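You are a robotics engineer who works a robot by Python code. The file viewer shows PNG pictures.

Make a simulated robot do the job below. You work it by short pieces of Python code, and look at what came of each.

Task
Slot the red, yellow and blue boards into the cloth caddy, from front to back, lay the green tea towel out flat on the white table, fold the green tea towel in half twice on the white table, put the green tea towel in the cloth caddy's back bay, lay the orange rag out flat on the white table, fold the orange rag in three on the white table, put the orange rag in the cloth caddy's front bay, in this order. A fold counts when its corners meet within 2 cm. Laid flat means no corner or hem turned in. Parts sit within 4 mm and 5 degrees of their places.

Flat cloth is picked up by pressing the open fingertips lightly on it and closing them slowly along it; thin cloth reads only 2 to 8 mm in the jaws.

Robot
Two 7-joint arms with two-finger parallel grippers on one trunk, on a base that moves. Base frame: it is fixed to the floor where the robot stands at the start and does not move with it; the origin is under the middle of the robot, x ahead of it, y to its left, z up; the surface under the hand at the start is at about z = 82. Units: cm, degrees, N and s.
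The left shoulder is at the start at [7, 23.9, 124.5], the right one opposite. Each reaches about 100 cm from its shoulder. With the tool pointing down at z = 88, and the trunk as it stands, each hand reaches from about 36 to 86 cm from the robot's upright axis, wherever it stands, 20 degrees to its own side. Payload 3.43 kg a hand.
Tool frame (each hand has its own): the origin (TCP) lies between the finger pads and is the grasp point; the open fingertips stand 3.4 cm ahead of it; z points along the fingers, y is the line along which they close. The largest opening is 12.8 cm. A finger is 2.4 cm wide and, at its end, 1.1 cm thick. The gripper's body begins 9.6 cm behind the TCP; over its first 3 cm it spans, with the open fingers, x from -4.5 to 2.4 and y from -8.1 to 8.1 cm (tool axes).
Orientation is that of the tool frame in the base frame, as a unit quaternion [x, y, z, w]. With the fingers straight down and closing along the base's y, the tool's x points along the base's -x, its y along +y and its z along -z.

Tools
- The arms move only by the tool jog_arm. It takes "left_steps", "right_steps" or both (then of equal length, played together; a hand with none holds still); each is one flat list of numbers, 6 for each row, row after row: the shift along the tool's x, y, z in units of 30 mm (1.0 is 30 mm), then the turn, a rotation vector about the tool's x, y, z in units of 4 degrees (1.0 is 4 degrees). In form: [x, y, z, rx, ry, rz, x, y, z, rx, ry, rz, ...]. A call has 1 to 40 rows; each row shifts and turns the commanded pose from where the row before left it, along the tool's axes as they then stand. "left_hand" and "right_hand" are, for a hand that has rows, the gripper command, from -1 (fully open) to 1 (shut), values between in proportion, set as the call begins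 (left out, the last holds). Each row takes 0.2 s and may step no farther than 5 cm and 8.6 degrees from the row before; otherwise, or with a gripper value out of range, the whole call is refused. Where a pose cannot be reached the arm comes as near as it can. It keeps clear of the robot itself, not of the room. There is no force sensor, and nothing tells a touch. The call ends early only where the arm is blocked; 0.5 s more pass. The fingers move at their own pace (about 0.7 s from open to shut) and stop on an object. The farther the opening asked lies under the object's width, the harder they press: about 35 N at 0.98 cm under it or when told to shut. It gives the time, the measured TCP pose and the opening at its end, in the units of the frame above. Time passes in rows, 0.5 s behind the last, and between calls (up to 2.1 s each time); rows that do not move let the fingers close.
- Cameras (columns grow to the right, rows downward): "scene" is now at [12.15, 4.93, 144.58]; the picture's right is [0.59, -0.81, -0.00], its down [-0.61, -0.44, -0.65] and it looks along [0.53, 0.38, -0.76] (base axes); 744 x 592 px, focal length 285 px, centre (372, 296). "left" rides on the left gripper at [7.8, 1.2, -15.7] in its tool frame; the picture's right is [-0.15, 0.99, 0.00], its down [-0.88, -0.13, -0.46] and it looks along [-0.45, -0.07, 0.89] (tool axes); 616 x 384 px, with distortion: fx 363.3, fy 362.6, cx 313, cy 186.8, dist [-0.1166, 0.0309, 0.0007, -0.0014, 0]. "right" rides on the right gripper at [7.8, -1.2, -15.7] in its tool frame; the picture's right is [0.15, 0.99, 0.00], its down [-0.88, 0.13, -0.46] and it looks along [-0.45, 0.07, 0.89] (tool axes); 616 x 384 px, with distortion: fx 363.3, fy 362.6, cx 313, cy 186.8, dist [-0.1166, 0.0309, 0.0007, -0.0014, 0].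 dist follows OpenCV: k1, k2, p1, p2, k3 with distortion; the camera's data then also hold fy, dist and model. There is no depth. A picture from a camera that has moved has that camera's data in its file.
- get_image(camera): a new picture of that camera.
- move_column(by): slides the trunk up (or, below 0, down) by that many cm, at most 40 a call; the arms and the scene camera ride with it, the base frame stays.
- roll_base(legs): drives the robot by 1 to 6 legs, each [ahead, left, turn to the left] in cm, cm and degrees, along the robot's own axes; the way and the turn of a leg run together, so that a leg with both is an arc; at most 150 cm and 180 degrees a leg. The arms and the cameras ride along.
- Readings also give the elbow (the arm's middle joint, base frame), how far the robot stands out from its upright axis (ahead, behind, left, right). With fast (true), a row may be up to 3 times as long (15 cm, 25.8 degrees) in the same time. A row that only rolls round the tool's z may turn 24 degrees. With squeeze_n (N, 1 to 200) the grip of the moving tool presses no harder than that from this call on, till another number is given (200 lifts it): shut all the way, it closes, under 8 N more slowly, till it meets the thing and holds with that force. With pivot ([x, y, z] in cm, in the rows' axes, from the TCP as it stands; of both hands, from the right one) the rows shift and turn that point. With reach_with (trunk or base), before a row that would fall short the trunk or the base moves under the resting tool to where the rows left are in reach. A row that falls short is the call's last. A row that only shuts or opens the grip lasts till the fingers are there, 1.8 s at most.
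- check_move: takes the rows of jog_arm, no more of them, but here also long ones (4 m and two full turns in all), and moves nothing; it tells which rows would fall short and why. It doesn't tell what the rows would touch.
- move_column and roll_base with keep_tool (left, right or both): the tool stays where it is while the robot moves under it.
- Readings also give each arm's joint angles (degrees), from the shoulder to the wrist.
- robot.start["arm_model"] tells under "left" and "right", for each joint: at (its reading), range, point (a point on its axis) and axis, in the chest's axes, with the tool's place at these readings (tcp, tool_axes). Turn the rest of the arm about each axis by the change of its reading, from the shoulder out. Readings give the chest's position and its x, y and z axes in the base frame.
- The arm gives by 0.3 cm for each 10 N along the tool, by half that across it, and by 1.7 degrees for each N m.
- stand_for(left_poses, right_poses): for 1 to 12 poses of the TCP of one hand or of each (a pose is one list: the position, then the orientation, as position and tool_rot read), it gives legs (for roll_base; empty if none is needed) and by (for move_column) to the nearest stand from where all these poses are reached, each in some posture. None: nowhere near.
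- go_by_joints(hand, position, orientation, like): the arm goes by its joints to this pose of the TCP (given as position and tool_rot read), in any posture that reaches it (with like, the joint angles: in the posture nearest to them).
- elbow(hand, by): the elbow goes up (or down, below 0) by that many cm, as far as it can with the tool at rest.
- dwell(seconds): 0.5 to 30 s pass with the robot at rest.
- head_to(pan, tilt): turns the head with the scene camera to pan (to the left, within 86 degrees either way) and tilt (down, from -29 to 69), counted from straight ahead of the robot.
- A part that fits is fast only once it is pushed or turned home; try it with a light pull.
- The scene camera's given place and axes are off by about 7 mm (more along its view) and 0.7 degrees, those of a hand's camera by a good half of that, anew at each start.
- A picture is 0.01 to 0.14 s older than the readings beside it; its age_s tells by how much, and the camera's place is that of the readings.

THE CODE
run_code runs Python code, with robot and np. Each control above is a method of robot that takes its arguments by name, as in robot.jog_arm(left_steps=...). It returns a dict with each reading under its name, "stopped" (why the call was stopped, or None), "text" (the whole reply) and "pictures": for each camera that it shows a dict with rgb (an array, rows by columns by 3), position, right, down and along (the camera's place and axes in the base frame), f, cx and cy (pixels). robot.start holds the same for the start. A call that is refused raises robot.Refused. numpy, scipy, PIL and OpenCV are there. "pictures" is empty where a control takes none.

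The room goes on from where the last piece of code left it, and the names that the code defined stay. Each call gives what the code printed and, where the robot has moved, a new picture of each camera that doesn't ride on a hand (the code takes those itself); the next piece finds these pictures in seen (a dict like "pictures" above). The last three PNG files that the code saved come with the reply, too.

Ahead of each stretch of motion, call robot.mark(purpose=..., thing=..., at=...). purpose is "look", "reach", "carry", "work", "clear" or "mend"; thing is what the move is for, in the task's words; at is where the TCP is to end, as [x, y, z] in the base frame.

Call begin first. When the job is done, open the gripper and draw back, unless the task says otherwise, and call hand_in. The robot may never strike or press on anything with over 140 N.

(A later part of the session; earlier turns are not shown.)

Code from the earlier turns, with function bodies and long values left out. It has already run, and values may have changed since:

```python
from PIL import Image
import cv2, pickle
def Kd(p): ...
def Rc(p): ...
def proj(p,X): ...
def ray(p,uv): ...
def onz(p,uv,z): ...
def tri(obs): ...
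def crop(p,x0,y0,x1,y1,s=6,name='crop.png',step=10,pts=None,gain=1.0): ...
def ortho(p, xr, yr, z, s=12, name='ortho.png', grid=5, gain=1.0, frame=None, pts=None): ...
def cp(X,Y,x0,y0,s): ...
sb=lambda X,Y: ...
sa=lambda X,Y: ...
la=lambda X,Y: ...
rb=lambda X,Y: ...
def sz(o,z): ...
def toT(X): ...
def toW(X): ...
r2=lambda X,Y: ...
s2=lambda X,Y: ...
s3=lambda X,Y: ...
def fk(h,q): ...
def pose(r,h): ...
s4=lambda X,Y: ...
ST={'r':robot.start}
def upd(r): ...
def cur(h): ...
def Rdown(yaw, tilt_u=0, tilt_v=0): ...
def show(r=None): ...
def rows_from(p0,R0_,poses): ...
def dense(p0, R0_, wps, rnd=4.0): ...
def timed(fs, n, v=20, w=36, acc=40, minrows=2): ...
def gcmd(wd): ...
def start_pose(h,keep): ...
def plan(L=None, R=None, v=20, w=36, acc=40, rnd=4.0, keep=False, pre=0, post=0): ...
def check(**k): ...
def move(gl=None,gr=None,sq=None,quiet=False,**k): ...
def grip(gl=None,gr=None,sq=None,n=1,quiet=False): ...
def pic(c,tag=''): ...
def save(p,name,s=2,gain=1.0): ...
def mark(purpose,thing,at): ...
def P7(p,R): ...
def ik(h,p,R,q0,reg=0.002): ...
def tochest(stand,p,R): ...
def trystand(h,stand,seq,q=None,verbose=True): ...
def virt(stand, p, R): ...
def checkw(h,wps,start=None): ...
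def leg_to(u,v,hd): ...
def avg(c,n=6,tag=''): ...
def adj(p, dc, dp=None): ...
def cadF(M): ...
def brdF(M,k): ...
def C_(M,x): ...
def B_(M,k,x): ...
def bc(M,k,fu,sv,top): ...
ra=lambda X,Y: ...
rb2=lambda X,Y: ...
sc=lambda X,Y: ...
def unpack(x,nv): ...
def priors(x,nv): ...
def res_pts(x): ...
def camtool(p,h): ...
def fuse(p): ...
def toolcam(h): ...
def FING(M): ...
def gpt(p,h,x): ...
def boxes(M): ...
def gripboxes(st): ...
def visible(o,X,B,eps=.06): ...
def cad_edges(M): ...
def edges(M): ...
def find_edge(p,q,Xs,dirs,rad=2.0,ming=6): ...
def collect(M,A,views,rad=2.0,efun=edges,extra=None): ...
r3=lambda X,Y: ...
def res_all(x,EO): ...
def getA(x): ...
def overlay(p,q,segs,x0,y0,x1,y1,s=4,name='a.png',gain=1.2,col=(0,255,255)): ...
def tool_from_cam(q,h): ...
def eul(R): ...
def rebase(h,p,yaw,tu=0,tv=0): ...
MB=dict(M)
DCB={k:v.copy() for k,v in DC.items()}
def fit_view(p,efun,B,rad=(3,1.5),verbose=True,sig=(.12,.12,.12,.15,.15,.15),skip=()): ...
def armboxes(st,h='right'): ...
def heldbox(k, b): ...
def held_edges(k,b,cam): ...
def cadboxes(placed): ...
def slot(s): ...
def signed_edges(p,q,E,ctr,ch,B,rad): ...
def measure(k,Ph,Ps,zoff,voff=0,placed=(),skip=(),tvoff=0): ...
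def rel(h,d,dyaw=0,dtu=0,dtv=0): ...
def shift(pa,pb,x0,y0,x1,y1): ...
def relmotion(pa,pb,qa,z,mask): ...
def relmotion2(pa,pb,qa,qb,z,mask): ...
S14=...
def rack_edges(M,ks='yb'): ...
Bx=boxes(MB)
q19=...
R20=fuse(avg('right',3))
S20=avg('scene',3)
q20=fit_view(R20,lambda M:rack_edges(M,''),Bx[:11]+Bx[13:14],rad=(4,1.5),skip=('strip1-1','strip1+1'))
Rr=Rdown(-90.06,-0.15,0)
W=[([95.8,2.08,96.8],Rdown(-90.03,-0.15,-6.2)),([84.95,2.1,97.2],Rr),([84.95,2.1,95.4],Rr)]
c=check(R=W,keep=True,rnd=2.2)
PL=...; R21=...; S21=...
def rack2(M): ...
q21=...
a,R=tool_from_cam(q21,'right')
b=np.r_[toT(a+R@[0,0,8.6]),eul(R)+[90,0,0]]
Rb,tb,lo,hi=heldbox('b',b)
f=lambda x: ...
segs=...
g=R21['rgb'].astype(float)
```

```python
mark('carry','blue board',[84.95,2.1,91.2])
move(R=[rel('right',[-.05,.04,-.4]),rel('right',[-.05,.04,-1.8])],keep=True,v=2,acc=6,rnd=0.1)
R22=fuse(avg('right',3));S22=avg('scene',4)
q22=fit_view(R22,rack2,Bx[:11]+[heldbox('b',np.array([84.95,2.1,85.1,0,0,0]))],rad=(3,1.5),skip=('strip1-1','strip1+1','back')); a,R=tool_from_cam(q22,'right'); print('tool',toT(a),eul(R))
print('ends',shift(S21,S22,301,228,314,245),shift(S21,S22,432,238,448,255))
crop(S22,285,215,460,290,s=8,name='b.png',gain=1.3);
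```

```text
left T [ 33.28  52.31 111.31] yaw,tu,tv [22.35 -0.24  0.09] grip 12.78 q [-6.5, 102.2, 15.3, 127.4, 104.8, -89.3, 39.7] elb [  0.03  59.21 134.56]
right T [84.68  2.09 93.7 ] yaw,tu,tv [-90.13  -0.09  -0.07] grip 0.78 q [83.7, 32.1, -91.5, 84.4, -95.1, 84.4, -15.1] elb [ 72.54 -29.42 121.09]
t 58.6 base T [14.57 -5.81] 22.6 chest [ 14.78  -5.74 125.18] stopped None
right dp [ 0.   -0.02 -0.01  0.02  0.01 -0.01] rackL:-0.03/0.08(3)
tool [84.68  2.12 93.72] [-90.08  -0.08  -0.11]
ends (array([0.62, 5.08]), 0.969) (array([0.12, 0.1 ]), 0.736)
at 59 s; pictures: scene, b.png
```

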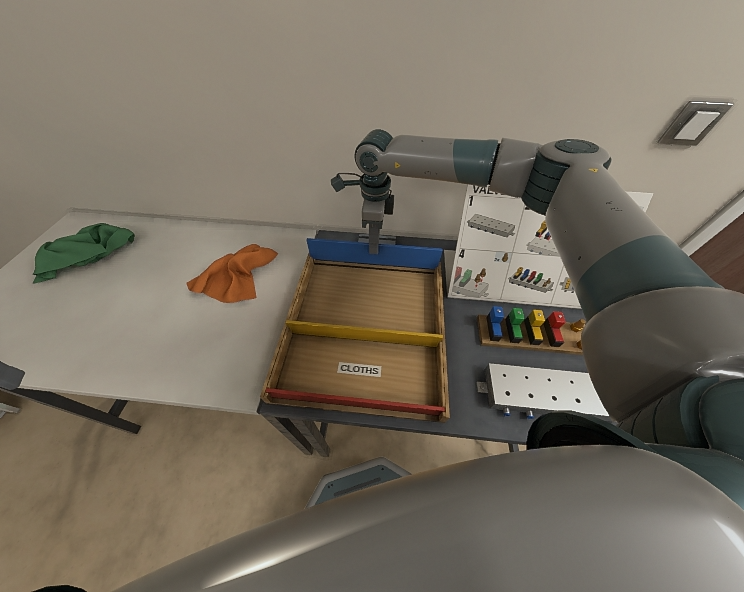

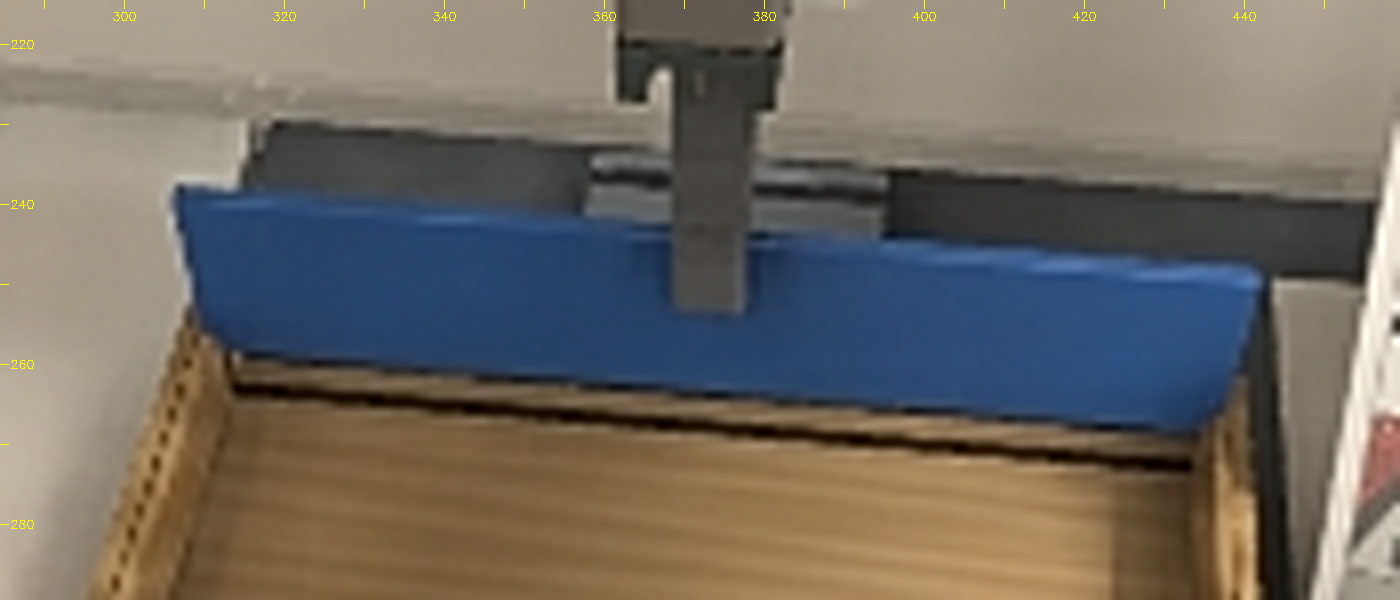

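```python
mark('work','blue board',[84.95,2.1,91.2])
move(R=[rel('right',[0,0,-2.55-.85])],keep=True,v=3,acc=6)
R23=fuse(avg('right',3));S23=avg('scene',4)
qs=fit_view(S23,cad_edges,cadboxes(PL+[heldbox('b',np.r_[slot(MB['s3']),MB['psi'],0,0])])+armboxes(S23['state']),rad=(2,1.2),skip=[k for k in cad_edges(MB) if k.startswith('strip')])
segs=[]
for k,s_ in(('r',0),('y',MB['s2']),('b',MB['s3'])): segs+=list(held_edges(k,np.r_[slot(s_),MB['psi'],0,0],'scene').values())
overlay(S23,qs,segs,255,225,460,425,s=6,name='b.png',gain=1.3)
```

```text
left T [ 33.3   52.17 111.34] yaw,tu,tv [22.35 -0.24  0.09] grip 12.78 q [-6.9, 102.5, 15.4, 127.3, 104.8, -89.0, 39.7] elb [ -0.07  59.   134.66]
right T [84.68  2.23 90.8 ] yaw,tu,tv [-90.13   0.07  -0.09] grip 0.81 q [81.4, 31.5, -92.1, 82.9, -96.7, 82.3, -15.7] elb [ 72.13 -28.78 119.18]
t 60.8 base T [14.57 -5.81] 22.6 chest [ 14.52  -5.68 125.08] stopped None
scene dp [ 0.01 -0.01 -0.   -0.   -0.02 -0.02] wall-1:-0.01/0.15(42) labv-1:0.09/0.12(3) wall+1:-0.01/0.18(33) labv+1:-0.03/0.09(3) lu0:-0.01/0.15(9) lu1:-0.01/0.14(9)
at 61 s; pictures: scene, b.png
```

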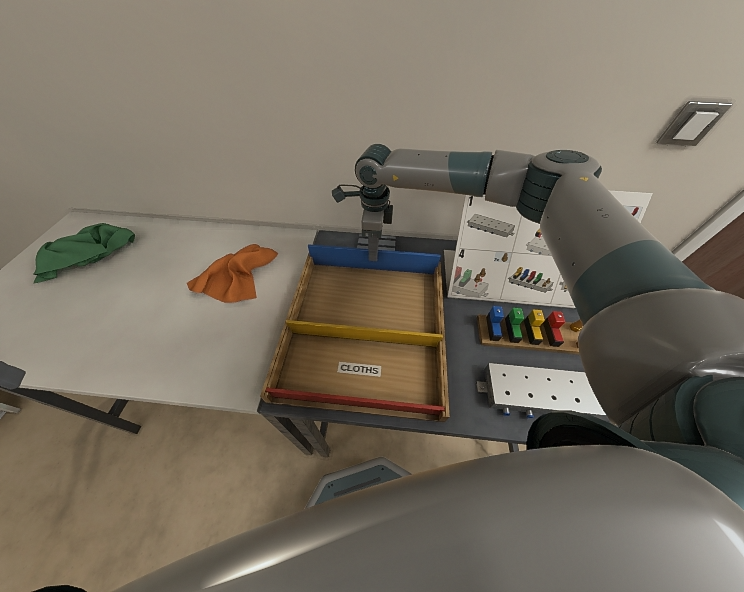

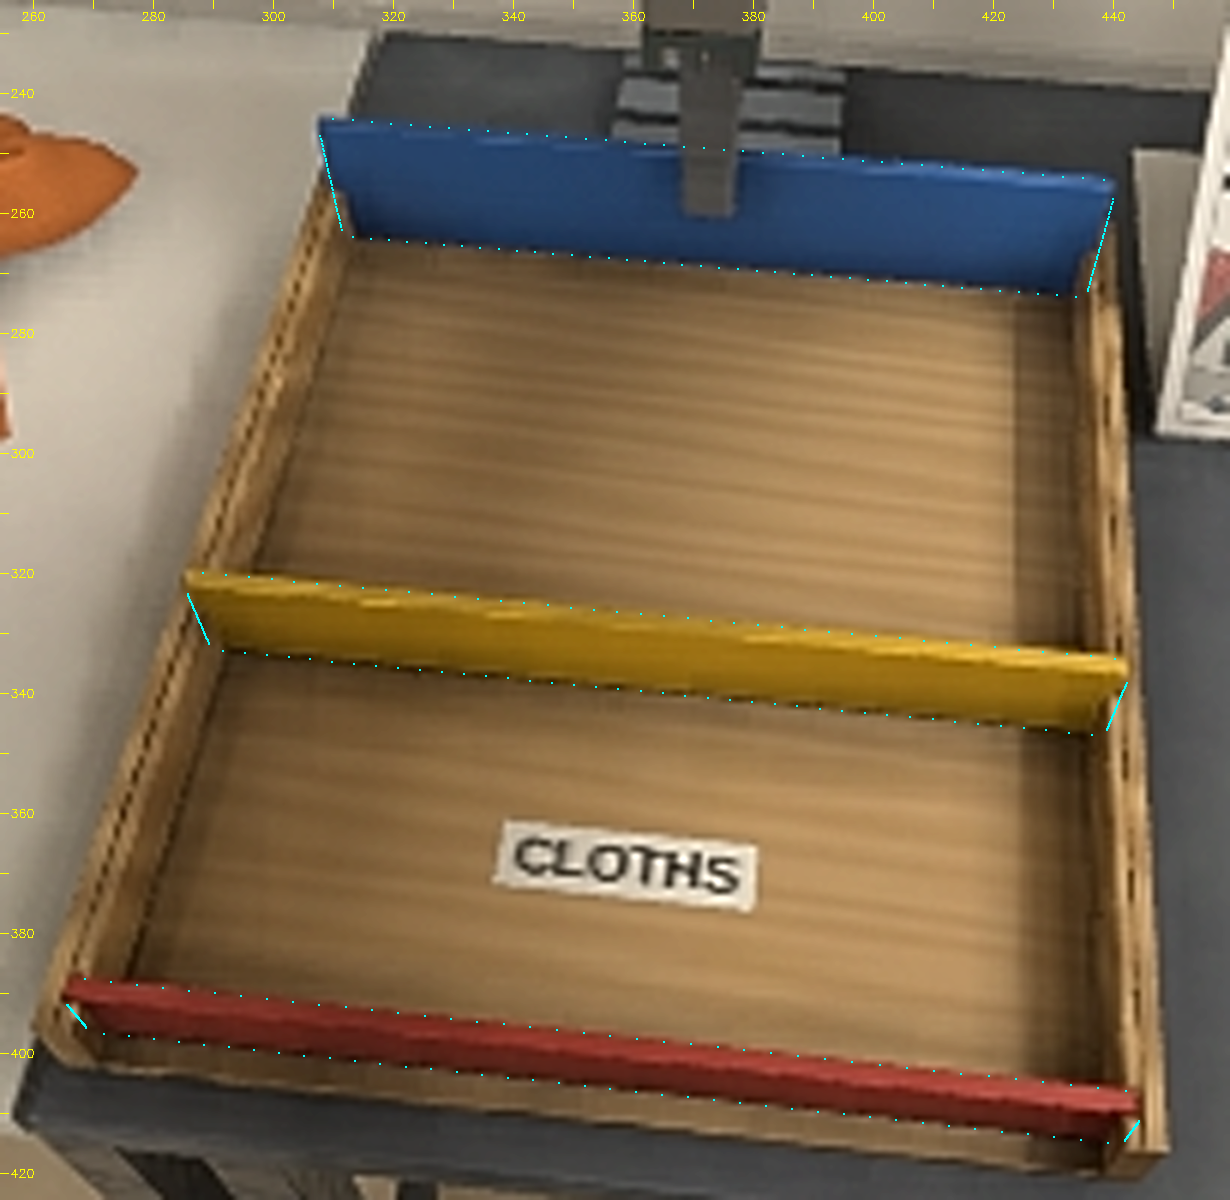

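```python
mark('clear','blue board',[68,-8,106])
move(R=[rel('right',[0,0,.5])],keep=True,v=6,acc=20,gr=4.0,post=1,quiet=True)
W=[([84.8,2.1,98],Rdown(-90)),([70,-8,108],Rdown(22))]
c=check(R=W,rnd=3.5,w=42)
if 'every row' in c['text']: move(R=W,rnd=3.5,v=22,w=42,acc=35)
mark('look','green tea towel',[70,-8,108])
upd(robot.head_to(pan=42,tilt=48))
S24=avg('scene',3); save(S24,'a.png',2,1.3)
```

```text
18 rows: every row is in reach
left T [ 33.33  52.25 111.23] yaw,tu,tv [22.35 -0.13  0.1 ] grip 12.78 q [-6.8, 102.4, 15.4, 127.3, 104.8, -89.1, 39.6] elb [  0.01  58.87 134.85]
right T [ 70.04  -8.1  107.99] yaw,tu,tv [22.1   0.01 -0.11] grip 3.99 q [92.8, 49.1, -82.4, 121.6, -83.6, 97.1, -106.8] elb [ 69.68 -41.75 127.14]
t 65.9 base T [14.57 -5.81] 22.6 chest [ 14.62  -5.73 124.99] stopped None
at 68 s; pictures: scene, a.png
```

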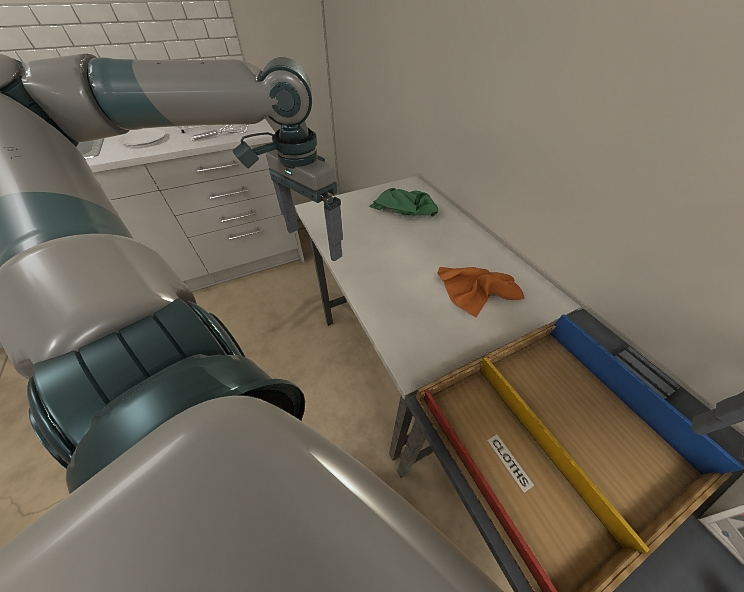

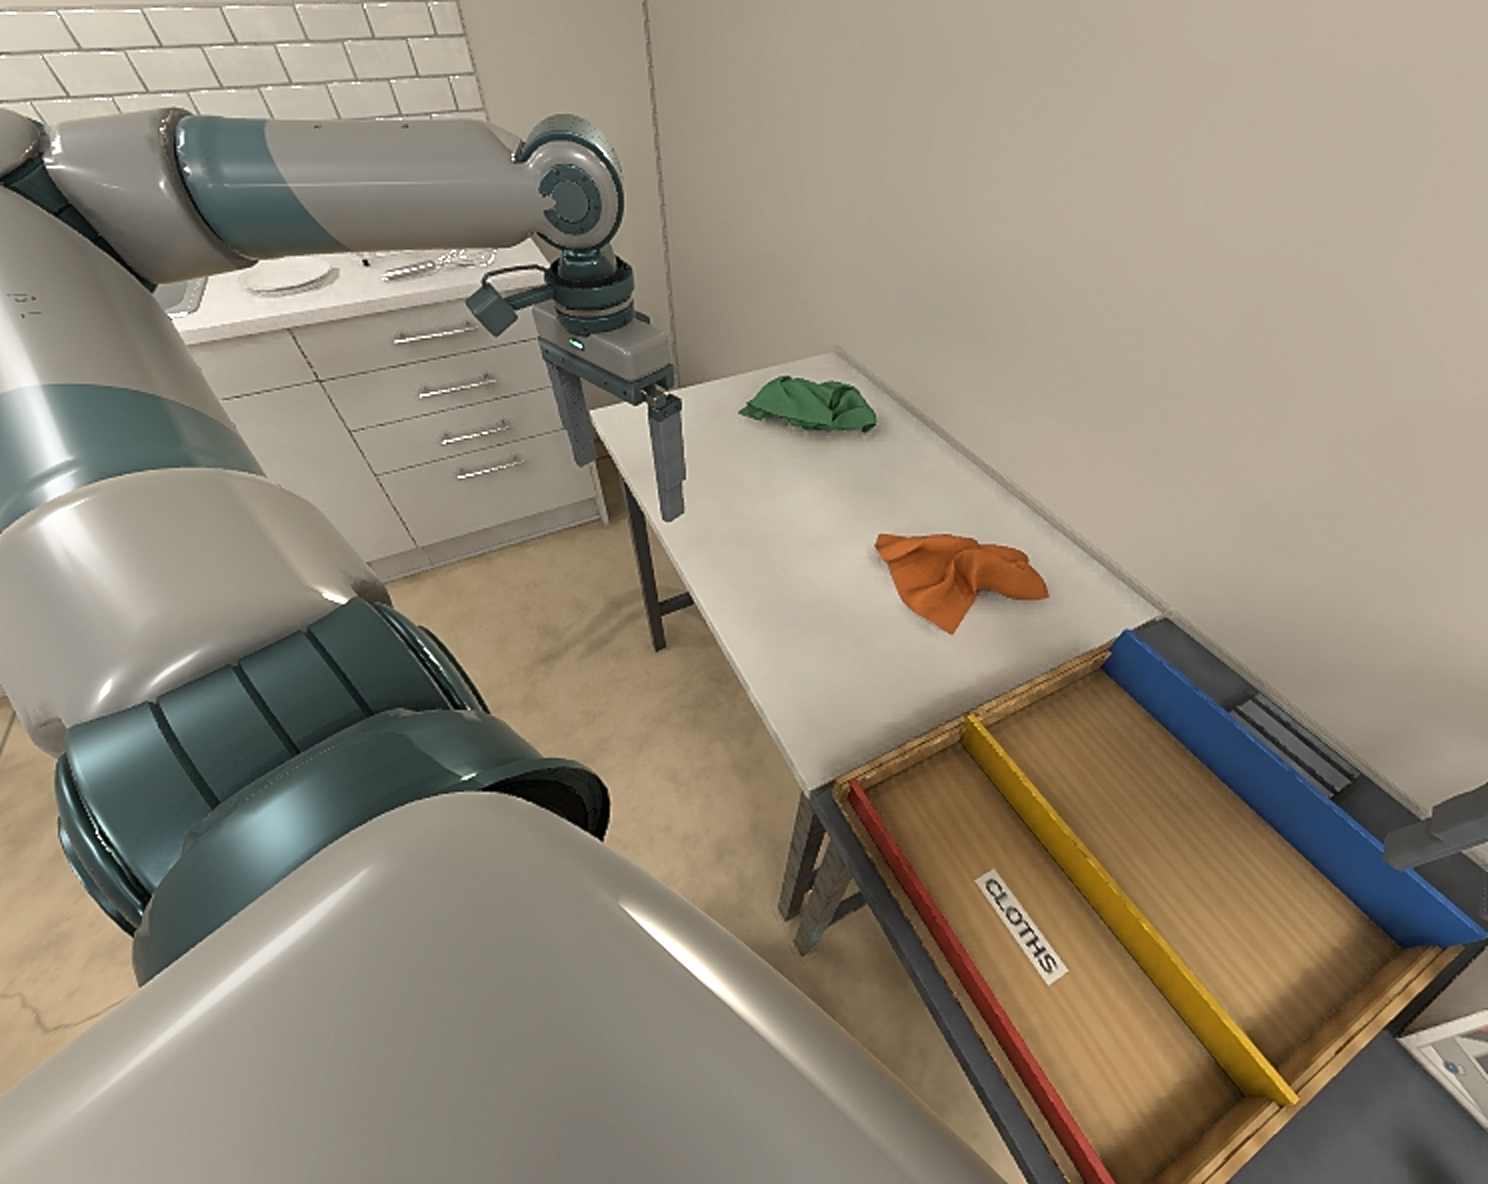

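```python
def cal(p): return adj(fuse(p),DCB[p['cam']])
q=cal(S24); h2=lambda *a:[(X/2-.5,Y/2-.5) for X,Y in a]
print('counter foot',toT(onz(q,h2((605,522),(385,583)),0)))
print('leg',toT(onz(q,h2((658,651),(790,920)),0)))
print('white',toT(onz(q,h2((590,411),(836,353),(1163,612),(808,790)),82)))
def orthoT(p,ur,vr,z=82.2,s=14,name='a.png',grid=5,gain=1.2,pts=None,q=None):
    return ortho(cal(p) if q is None else q,ur,vr,z,s=s,name=name,grid=grid,gain=gain,frame=toW,pts=pts)
orthoT(S14,(38,105),(18,118),s=14,name='a.png');
crop(S14,20,210,150,290,s=10,name='b.png',gain=1.6);
```

```text
counter foot [[ 48.69 173.59   0.  ]
 [-28.68 176.47   0.  ]]
leg [[ 45.46 108.1    0.  ]
 [ 45.83  24.79   0.  ]]
white [[ 41.64 112.61  82.  ]
 [101.4  111.96  82.  ]
 [101.41  23.21  82.  ]
 [ 41.22  23.28  82.  ]]
at 68 s; pictures: a.png, b.png
```

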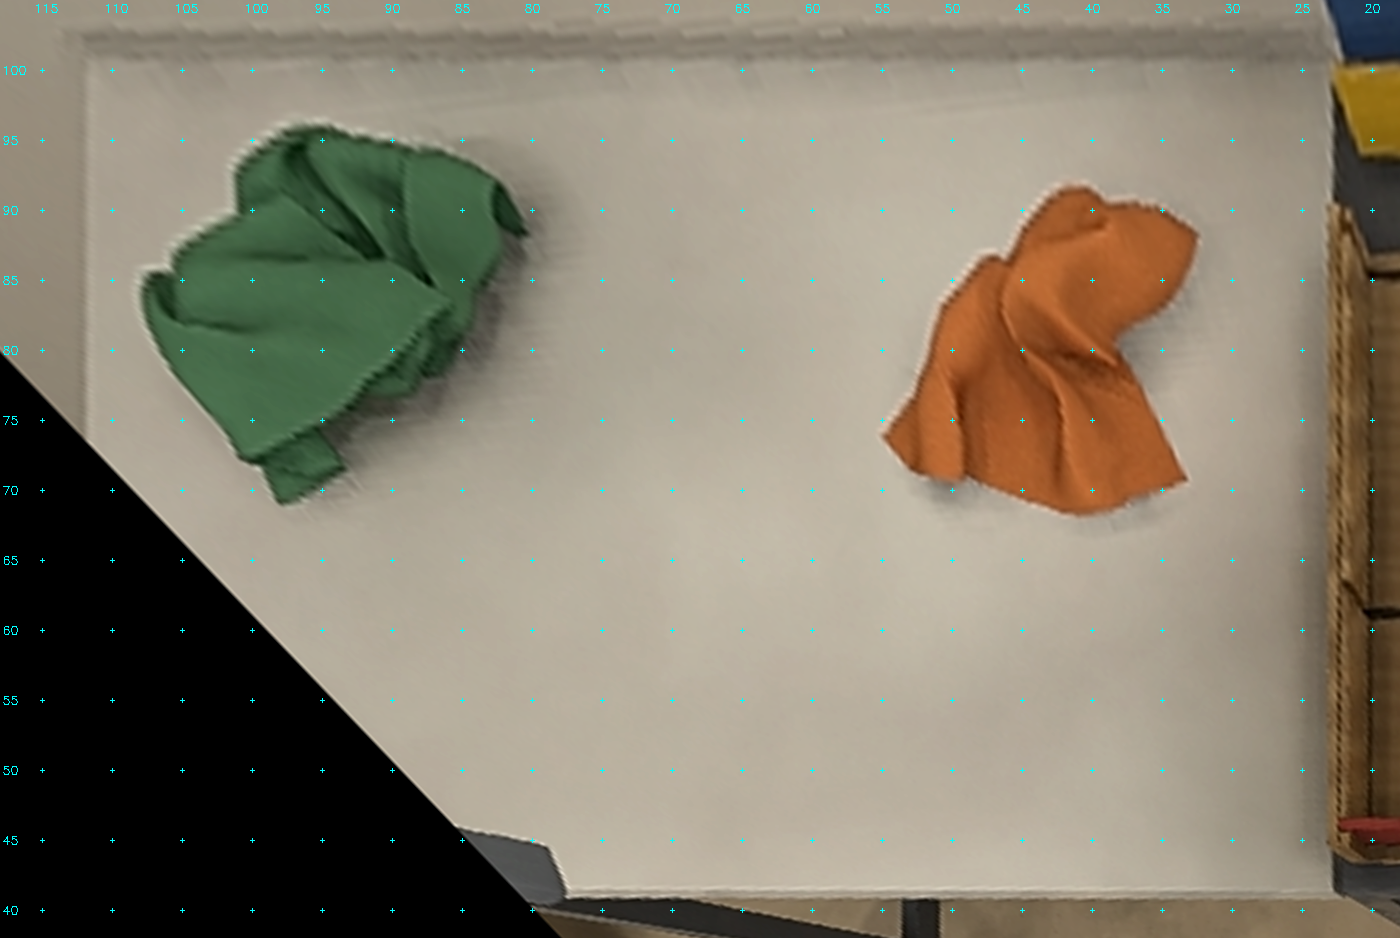

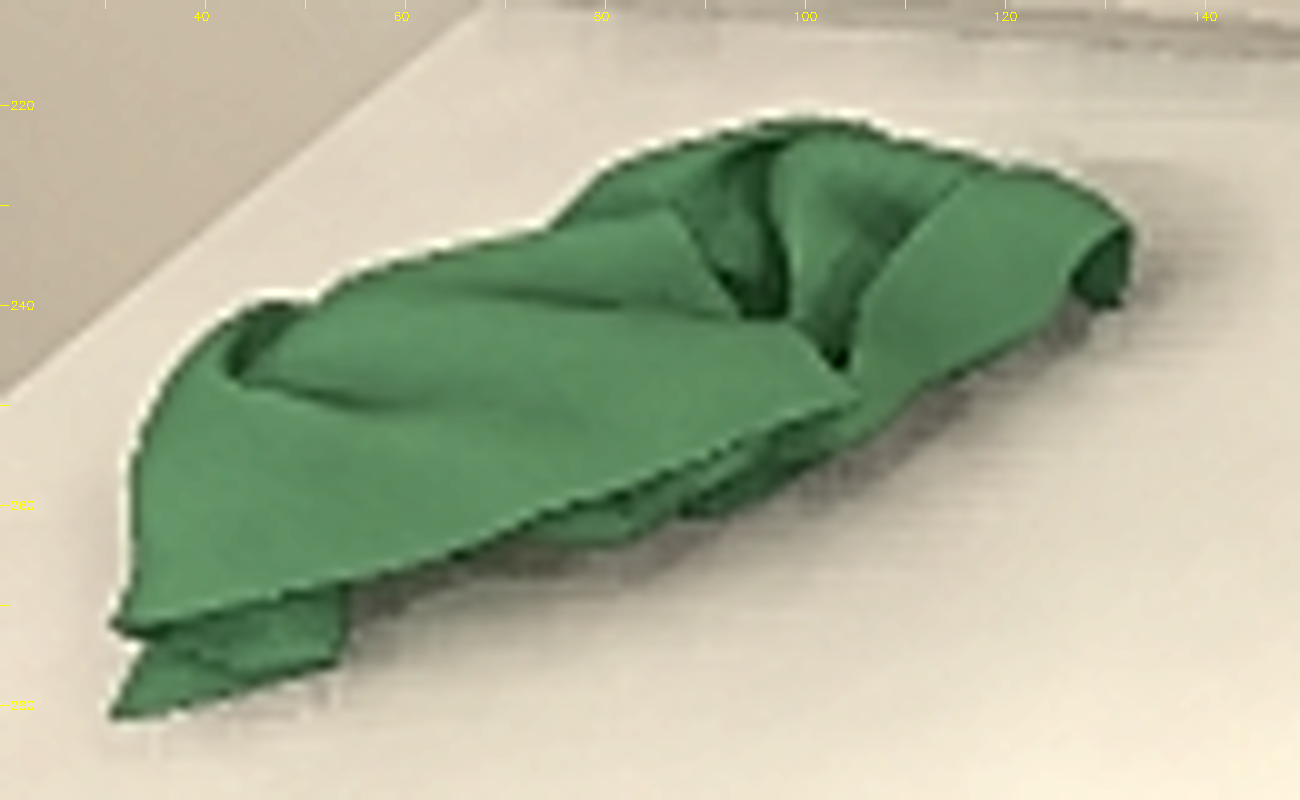

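```python
mark('reach','green tea towel',[64,58,108])
lg=leg_to(14,82,0); print(lg)
upd(robot.roll_base(legs=[lg])); show()
upd(robot.head_to(pan=0,tilt=52))
S25=avg('scene',5); L25=avg('left',3); R25=avg('right',3)
orthoT(S25,(38,105),(18,118),s=14,name='a.png',gain=1.3);
crop(S25,270,220,400,330,s=10,name='b.png',gain=1.7);
```

```text
[16.755338390909724, 86.77880193871987, -22.599999999999998]
left T [ 55.51 130.94 111.33] yaw,tu,tv [-0.98  0.01  0.11] grip 12.78 q [-6.7, 102.4, 15.4, 127.3, 104.8, -89.1, 39.6] elb [ 27.41 150.41 134.77]
right T [ 65.21  60.85 107.98] yaw,tu,tv [-1.21  0.09 -0.24] grip 3.99 q [92.8, 49.1, -82.4, 121.6, -83.6, 97.1, -106.7] elb [ 51.65  29.94 127.1 ]
t 72.5 base T [14.8  85.23] -0.7 chest [ 15.4   85.11 125.15] stopped None
at 74 s; pictures: scene, a.png, b.png
```

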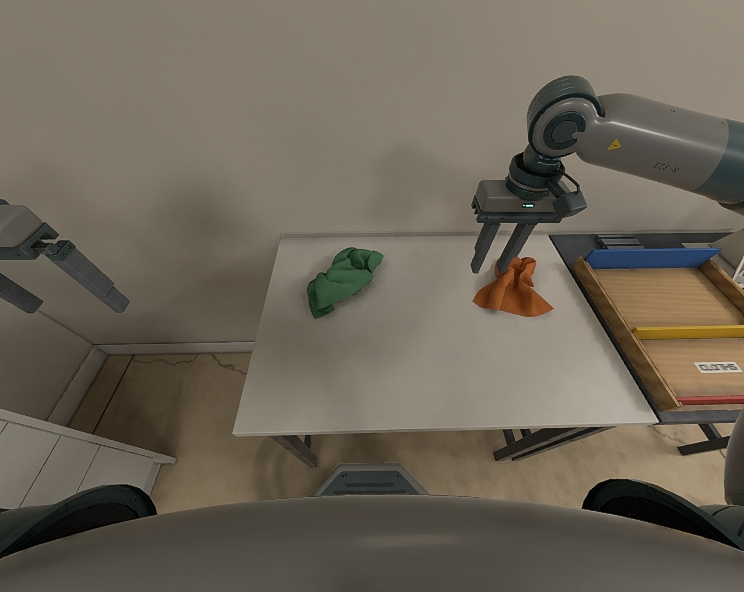

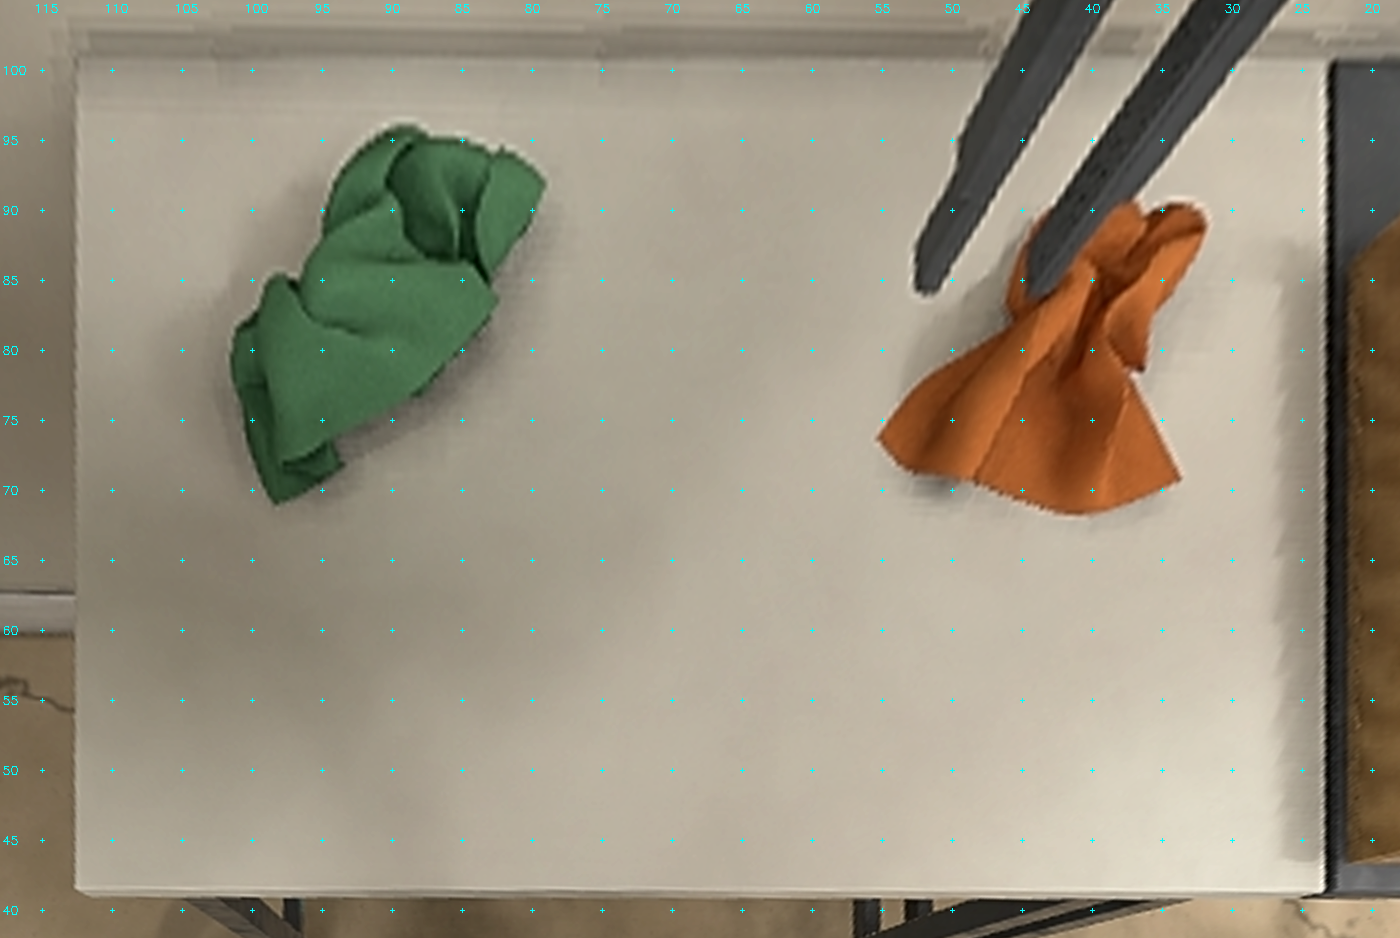

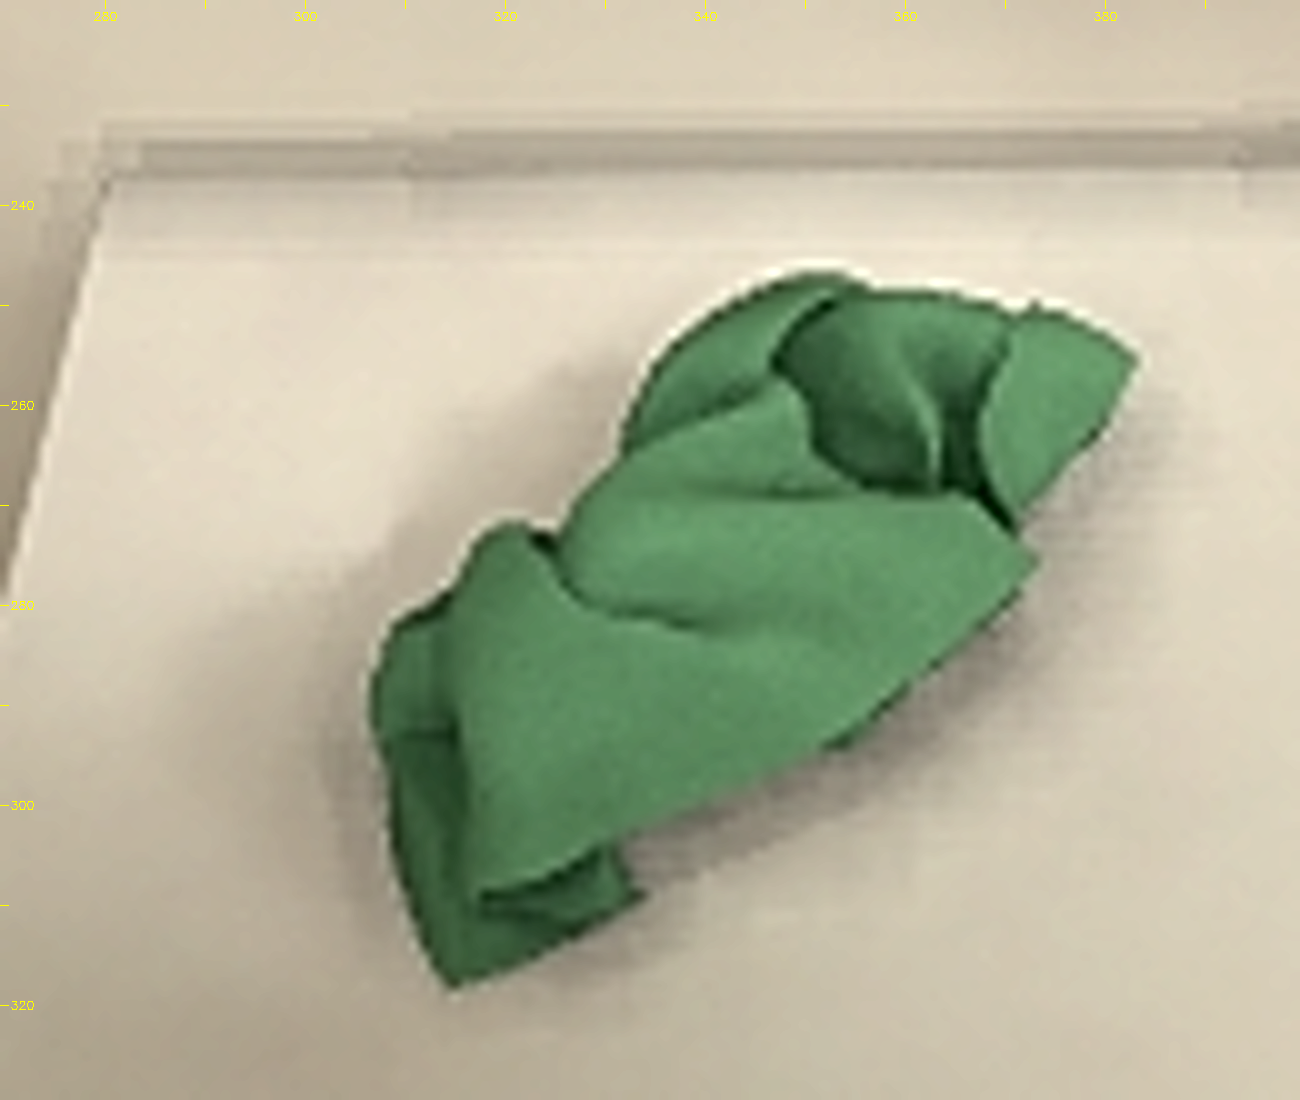

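```python
def stand():
    b=ST['r']['robot x, y, heading']; c=toT(ST['r']['chest position']); return (c[0],c[1],b[2]-9.7,c[2])
pt,Rt=[70,93,103],Rdown(0)
ql,e=ik('left',*tochest(stand(),pt,Rt),[88,45,-82,120,85,-95,20]); print(ql,e,fk('left',ql)[2][3])
mark('reach','green tea towel',pt)
x_=P7(pt,Rt)
r=upd(robot.go_by_joints(hand='left',position=x_[:3],orientation=x_[3:],like=[float(a) for a in ql])); show()
L26=avg('left',4); S26=avg('scene',3)
def saveup(p,name,s=2.4,gain=1.3):
    im=cv2.resize(p['rgb'][::-1,::-1],None,fx=s,fy=s,interpolation=cv2.INTER_CUBIC); Image.fromarray(np.clip(im*gain,0,255).astype(np.uint8)).save(name)
save(L26,'a.png',2.4,1.3)
```

```text
[ 86.24  27.74 -82.93 108.96  88.73 -96.11  81.66] 0.0010258228830915845 [46.02 40.97 -2.  ]
left T [ 70.05  92.84 103.11] yaw,tu,tv [0.06 0.12 0.1 ] grip 12.78 q [85.1, 28.4, -81.4, 110.1, 88.0, -97.4, 82.3] elb [ 61.88 125.62 122.56]
right T [ 65.27  60.93 107.76] yaw,tu,tv [-1.21  0.09 -0.24] grip 3.99 q [92.5, 49.2, -82.4, 121.9, -83.9, 97.0, -106.5] elb [ 51.41  30.28 127.24]
t 79.7 base T [14.79 85.24] -0.7 chest [ 15.49  84.98 125.42] stopped None
at 80 s; pictures: scene, a.png
```

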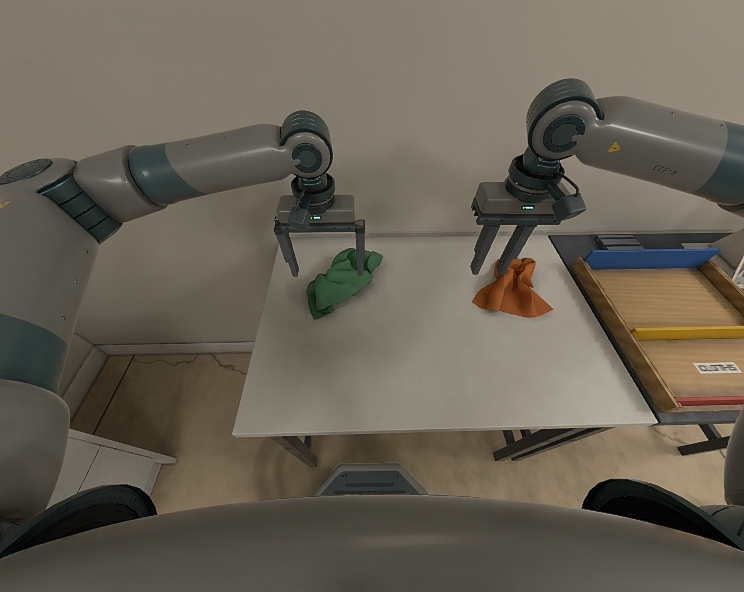

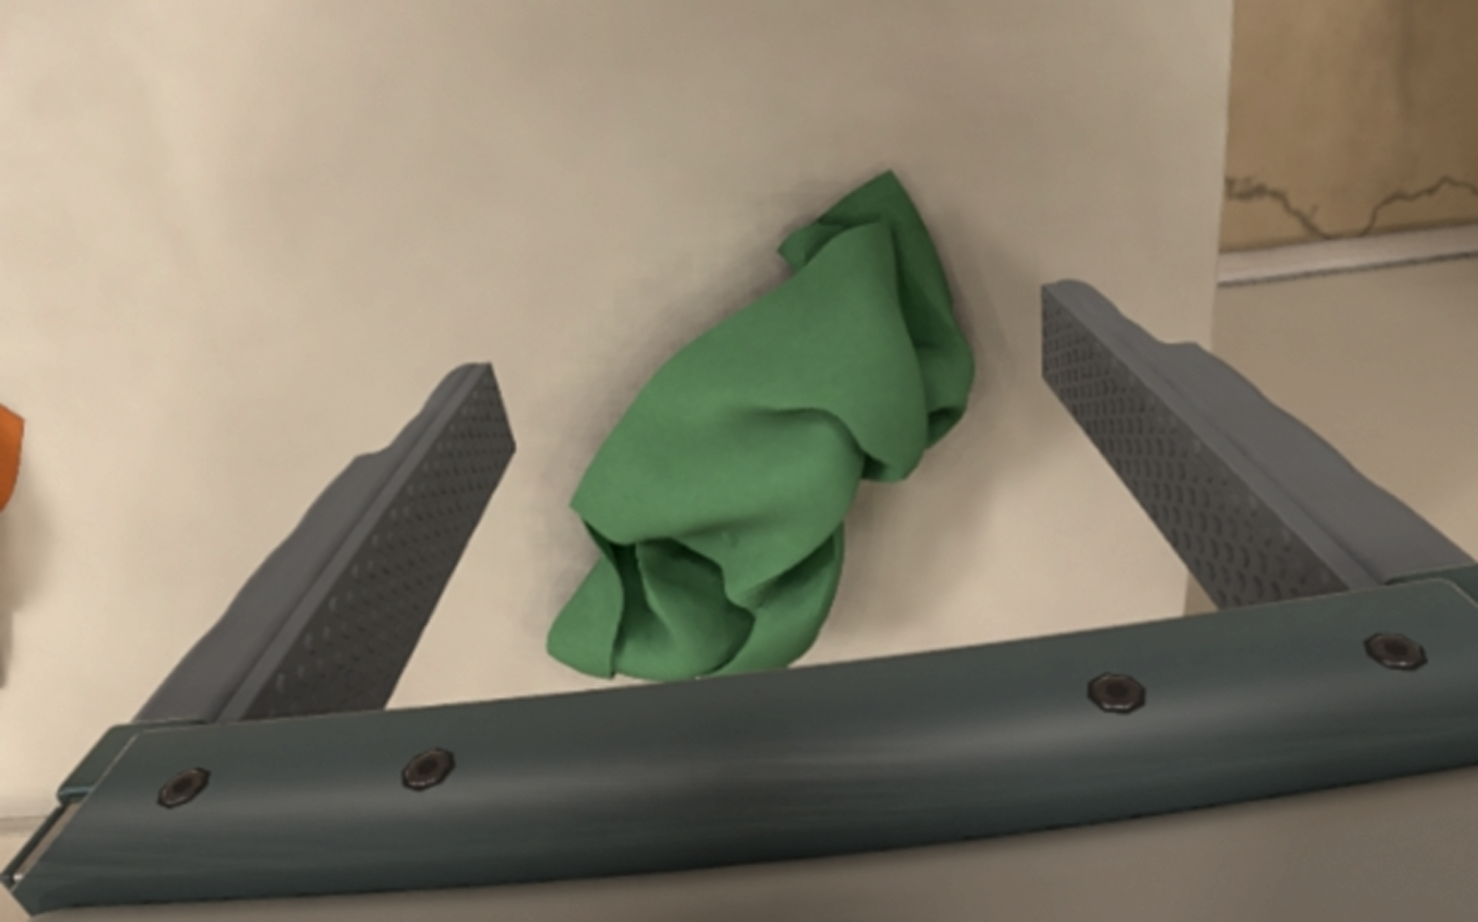

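```python
def enh(p,x0,y0,x1,y1,s=6,name='a.png',step=10,flip=False,gamma=0.8,clip=3.0):
    q=dict(p); lab=cv2.cvtColor(p['rgb'],cv2.COLOR_RGB2LAB); L=lab[y0:y1,x0:x1,0].astype(float)
    col=np.abs(lab[y0:y1,x0:x1,1].astype(int)-128)>9
    if col.sum()>50: lo,hi=np.percentile(L[col],[0.5,99.5])
    else: lo,hi=L.min(),L.max()
    Lf=np.clip((lab[...,0].astype(float)-lo*.8)/(hi*1.1-lo*.8),0,1)**gamma*235; lab=lab.copy(); lab[...,0]=Lf.astype(np.uint8)
    q['rgb']=cv2.cvtColor(lab,cv2.COLOR_LAB2RGB); return crop(q,x0,y0,x1,y1,s=s,name=name,step=step)
enh(L26,215,60,420,295,s=6,name='a.png')
enh(S24,360,178,450,228,s=14,name='b.png');
q26=cal(L26);q25=cal(S25);q14s=cal(S14);q24=cal(S24)
l=lambda X,Y:(q26,(X/2.4-.5,Y/2.4-.5)); s25=lambda X,Y:(q25,cp(X,Y,270,220,10)); s14=lambda X,Y:(q14s,cp(X,Y,20,210,10))
for nm,o in dict(front=[l(891,170),s25(453,990),s14(110,718)],frontR=[l(778,250),s25(648,895),s14(338,664)],topL=[l(884,224),s25(478,893),s14(112,624)],topR=[l(570,506),s25(1040,565),s14(858,402)],top3=[l(735,594),s25(785,378),s14(670,210)],backR=[l(548,645),s25(1140,360),s14(1130,230)]).items():
    X,e=tri(o); print(nm,toT(X),e)
```

```text
front [69.08 98.4  81.98] [0.09, 0.09, 0.05]
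frontR [71.68 93.35 82.21] [0.06, 0.13, 0.1]
topL [70.75 97.61 84.14] [0.12, 0.15, 0.1]
topR [81.3  82.45 84.53] [0.05, 0.04, 0.09]
top3 [85.72 89.51 87.37] [0.34, 0.31, 0.09]
backR [89.46 79.18 84.41] [0.18, 0.13, 0.05]
at 80 s; pictures: a.png, b.png
```

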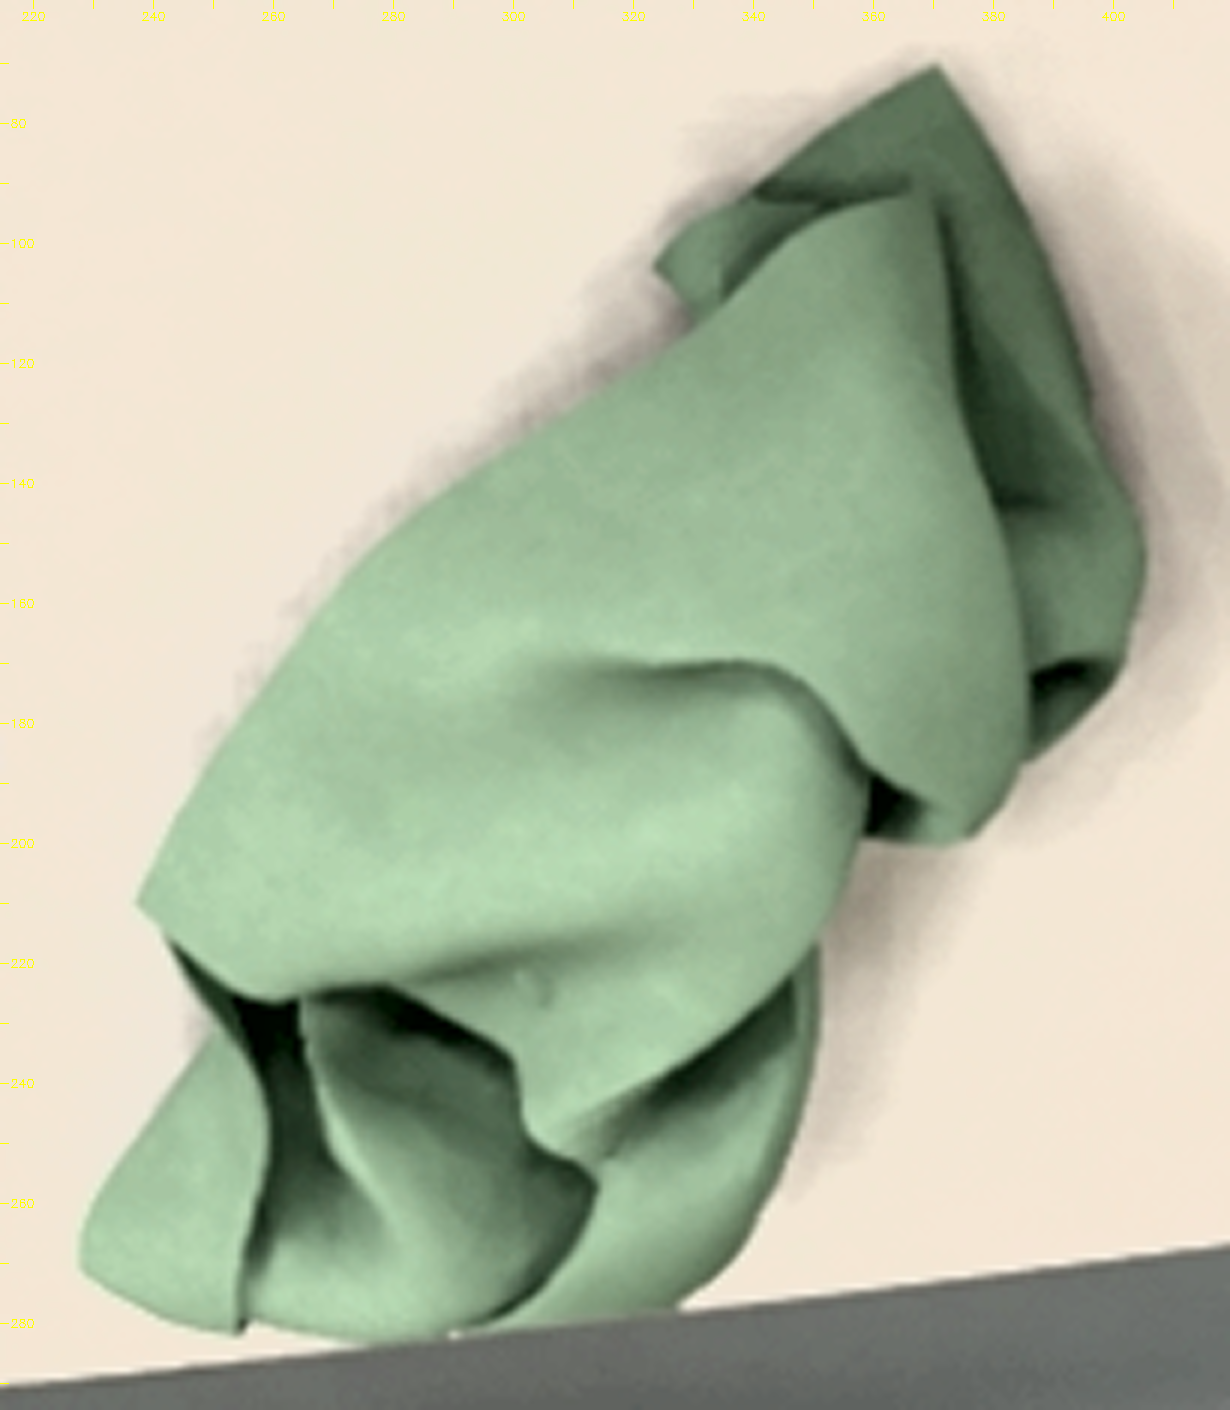

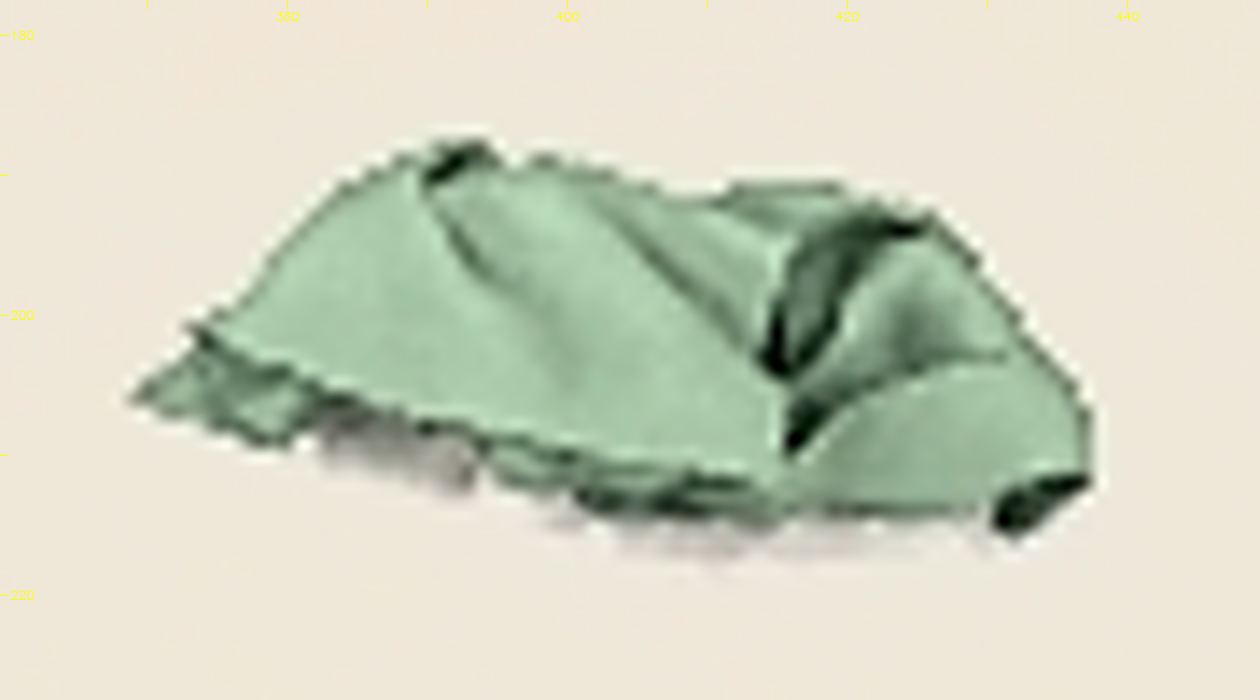

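```python
mark('reach','green tea towel',[74,70,96])
WL=[([62,107,100],Rdown(-55))]; WR=[([74,70,96],Rdown(-5))]
c=check(L=WL,R=WR)
if c['text'].count('every row')>=1 and 'short' not in c['text']:
    move(L=WL,R=WR,gl=4.0,gr=4.0)
    R27=avg('right',4);L27=avg('left',4);S27=avg('scene',3)
    save(R27,'a.png',2.4,1.3);save(L27,'b.png',2,1.3)
```

```text
11 rows: every row is in reach
left T [ 61.92 107.33  99.83] yaw,tu,tv [-54.98  -0.03  -0.25] grip 4.08 q [80.6, 51.2, -81.5, 130.4, 85.8, -94.7, 24.6] elb [ 51.99 139.85 121.09]
right T [74.02 70.06 96.25] yaw,tu,tv [-4.89  0.    0.  ] grip 3.99 q [82.3, 33.0, -87.8, 103.5, -96.9, 89.6, -105.9] elb [ 58.43  39.7  120.64]
t 82.7 base T [14.79 85.24] -0.7 chest [ 15.42  85.03 125.39] stopped None
at 83 s; pictures: scene, a.png, b.png
```

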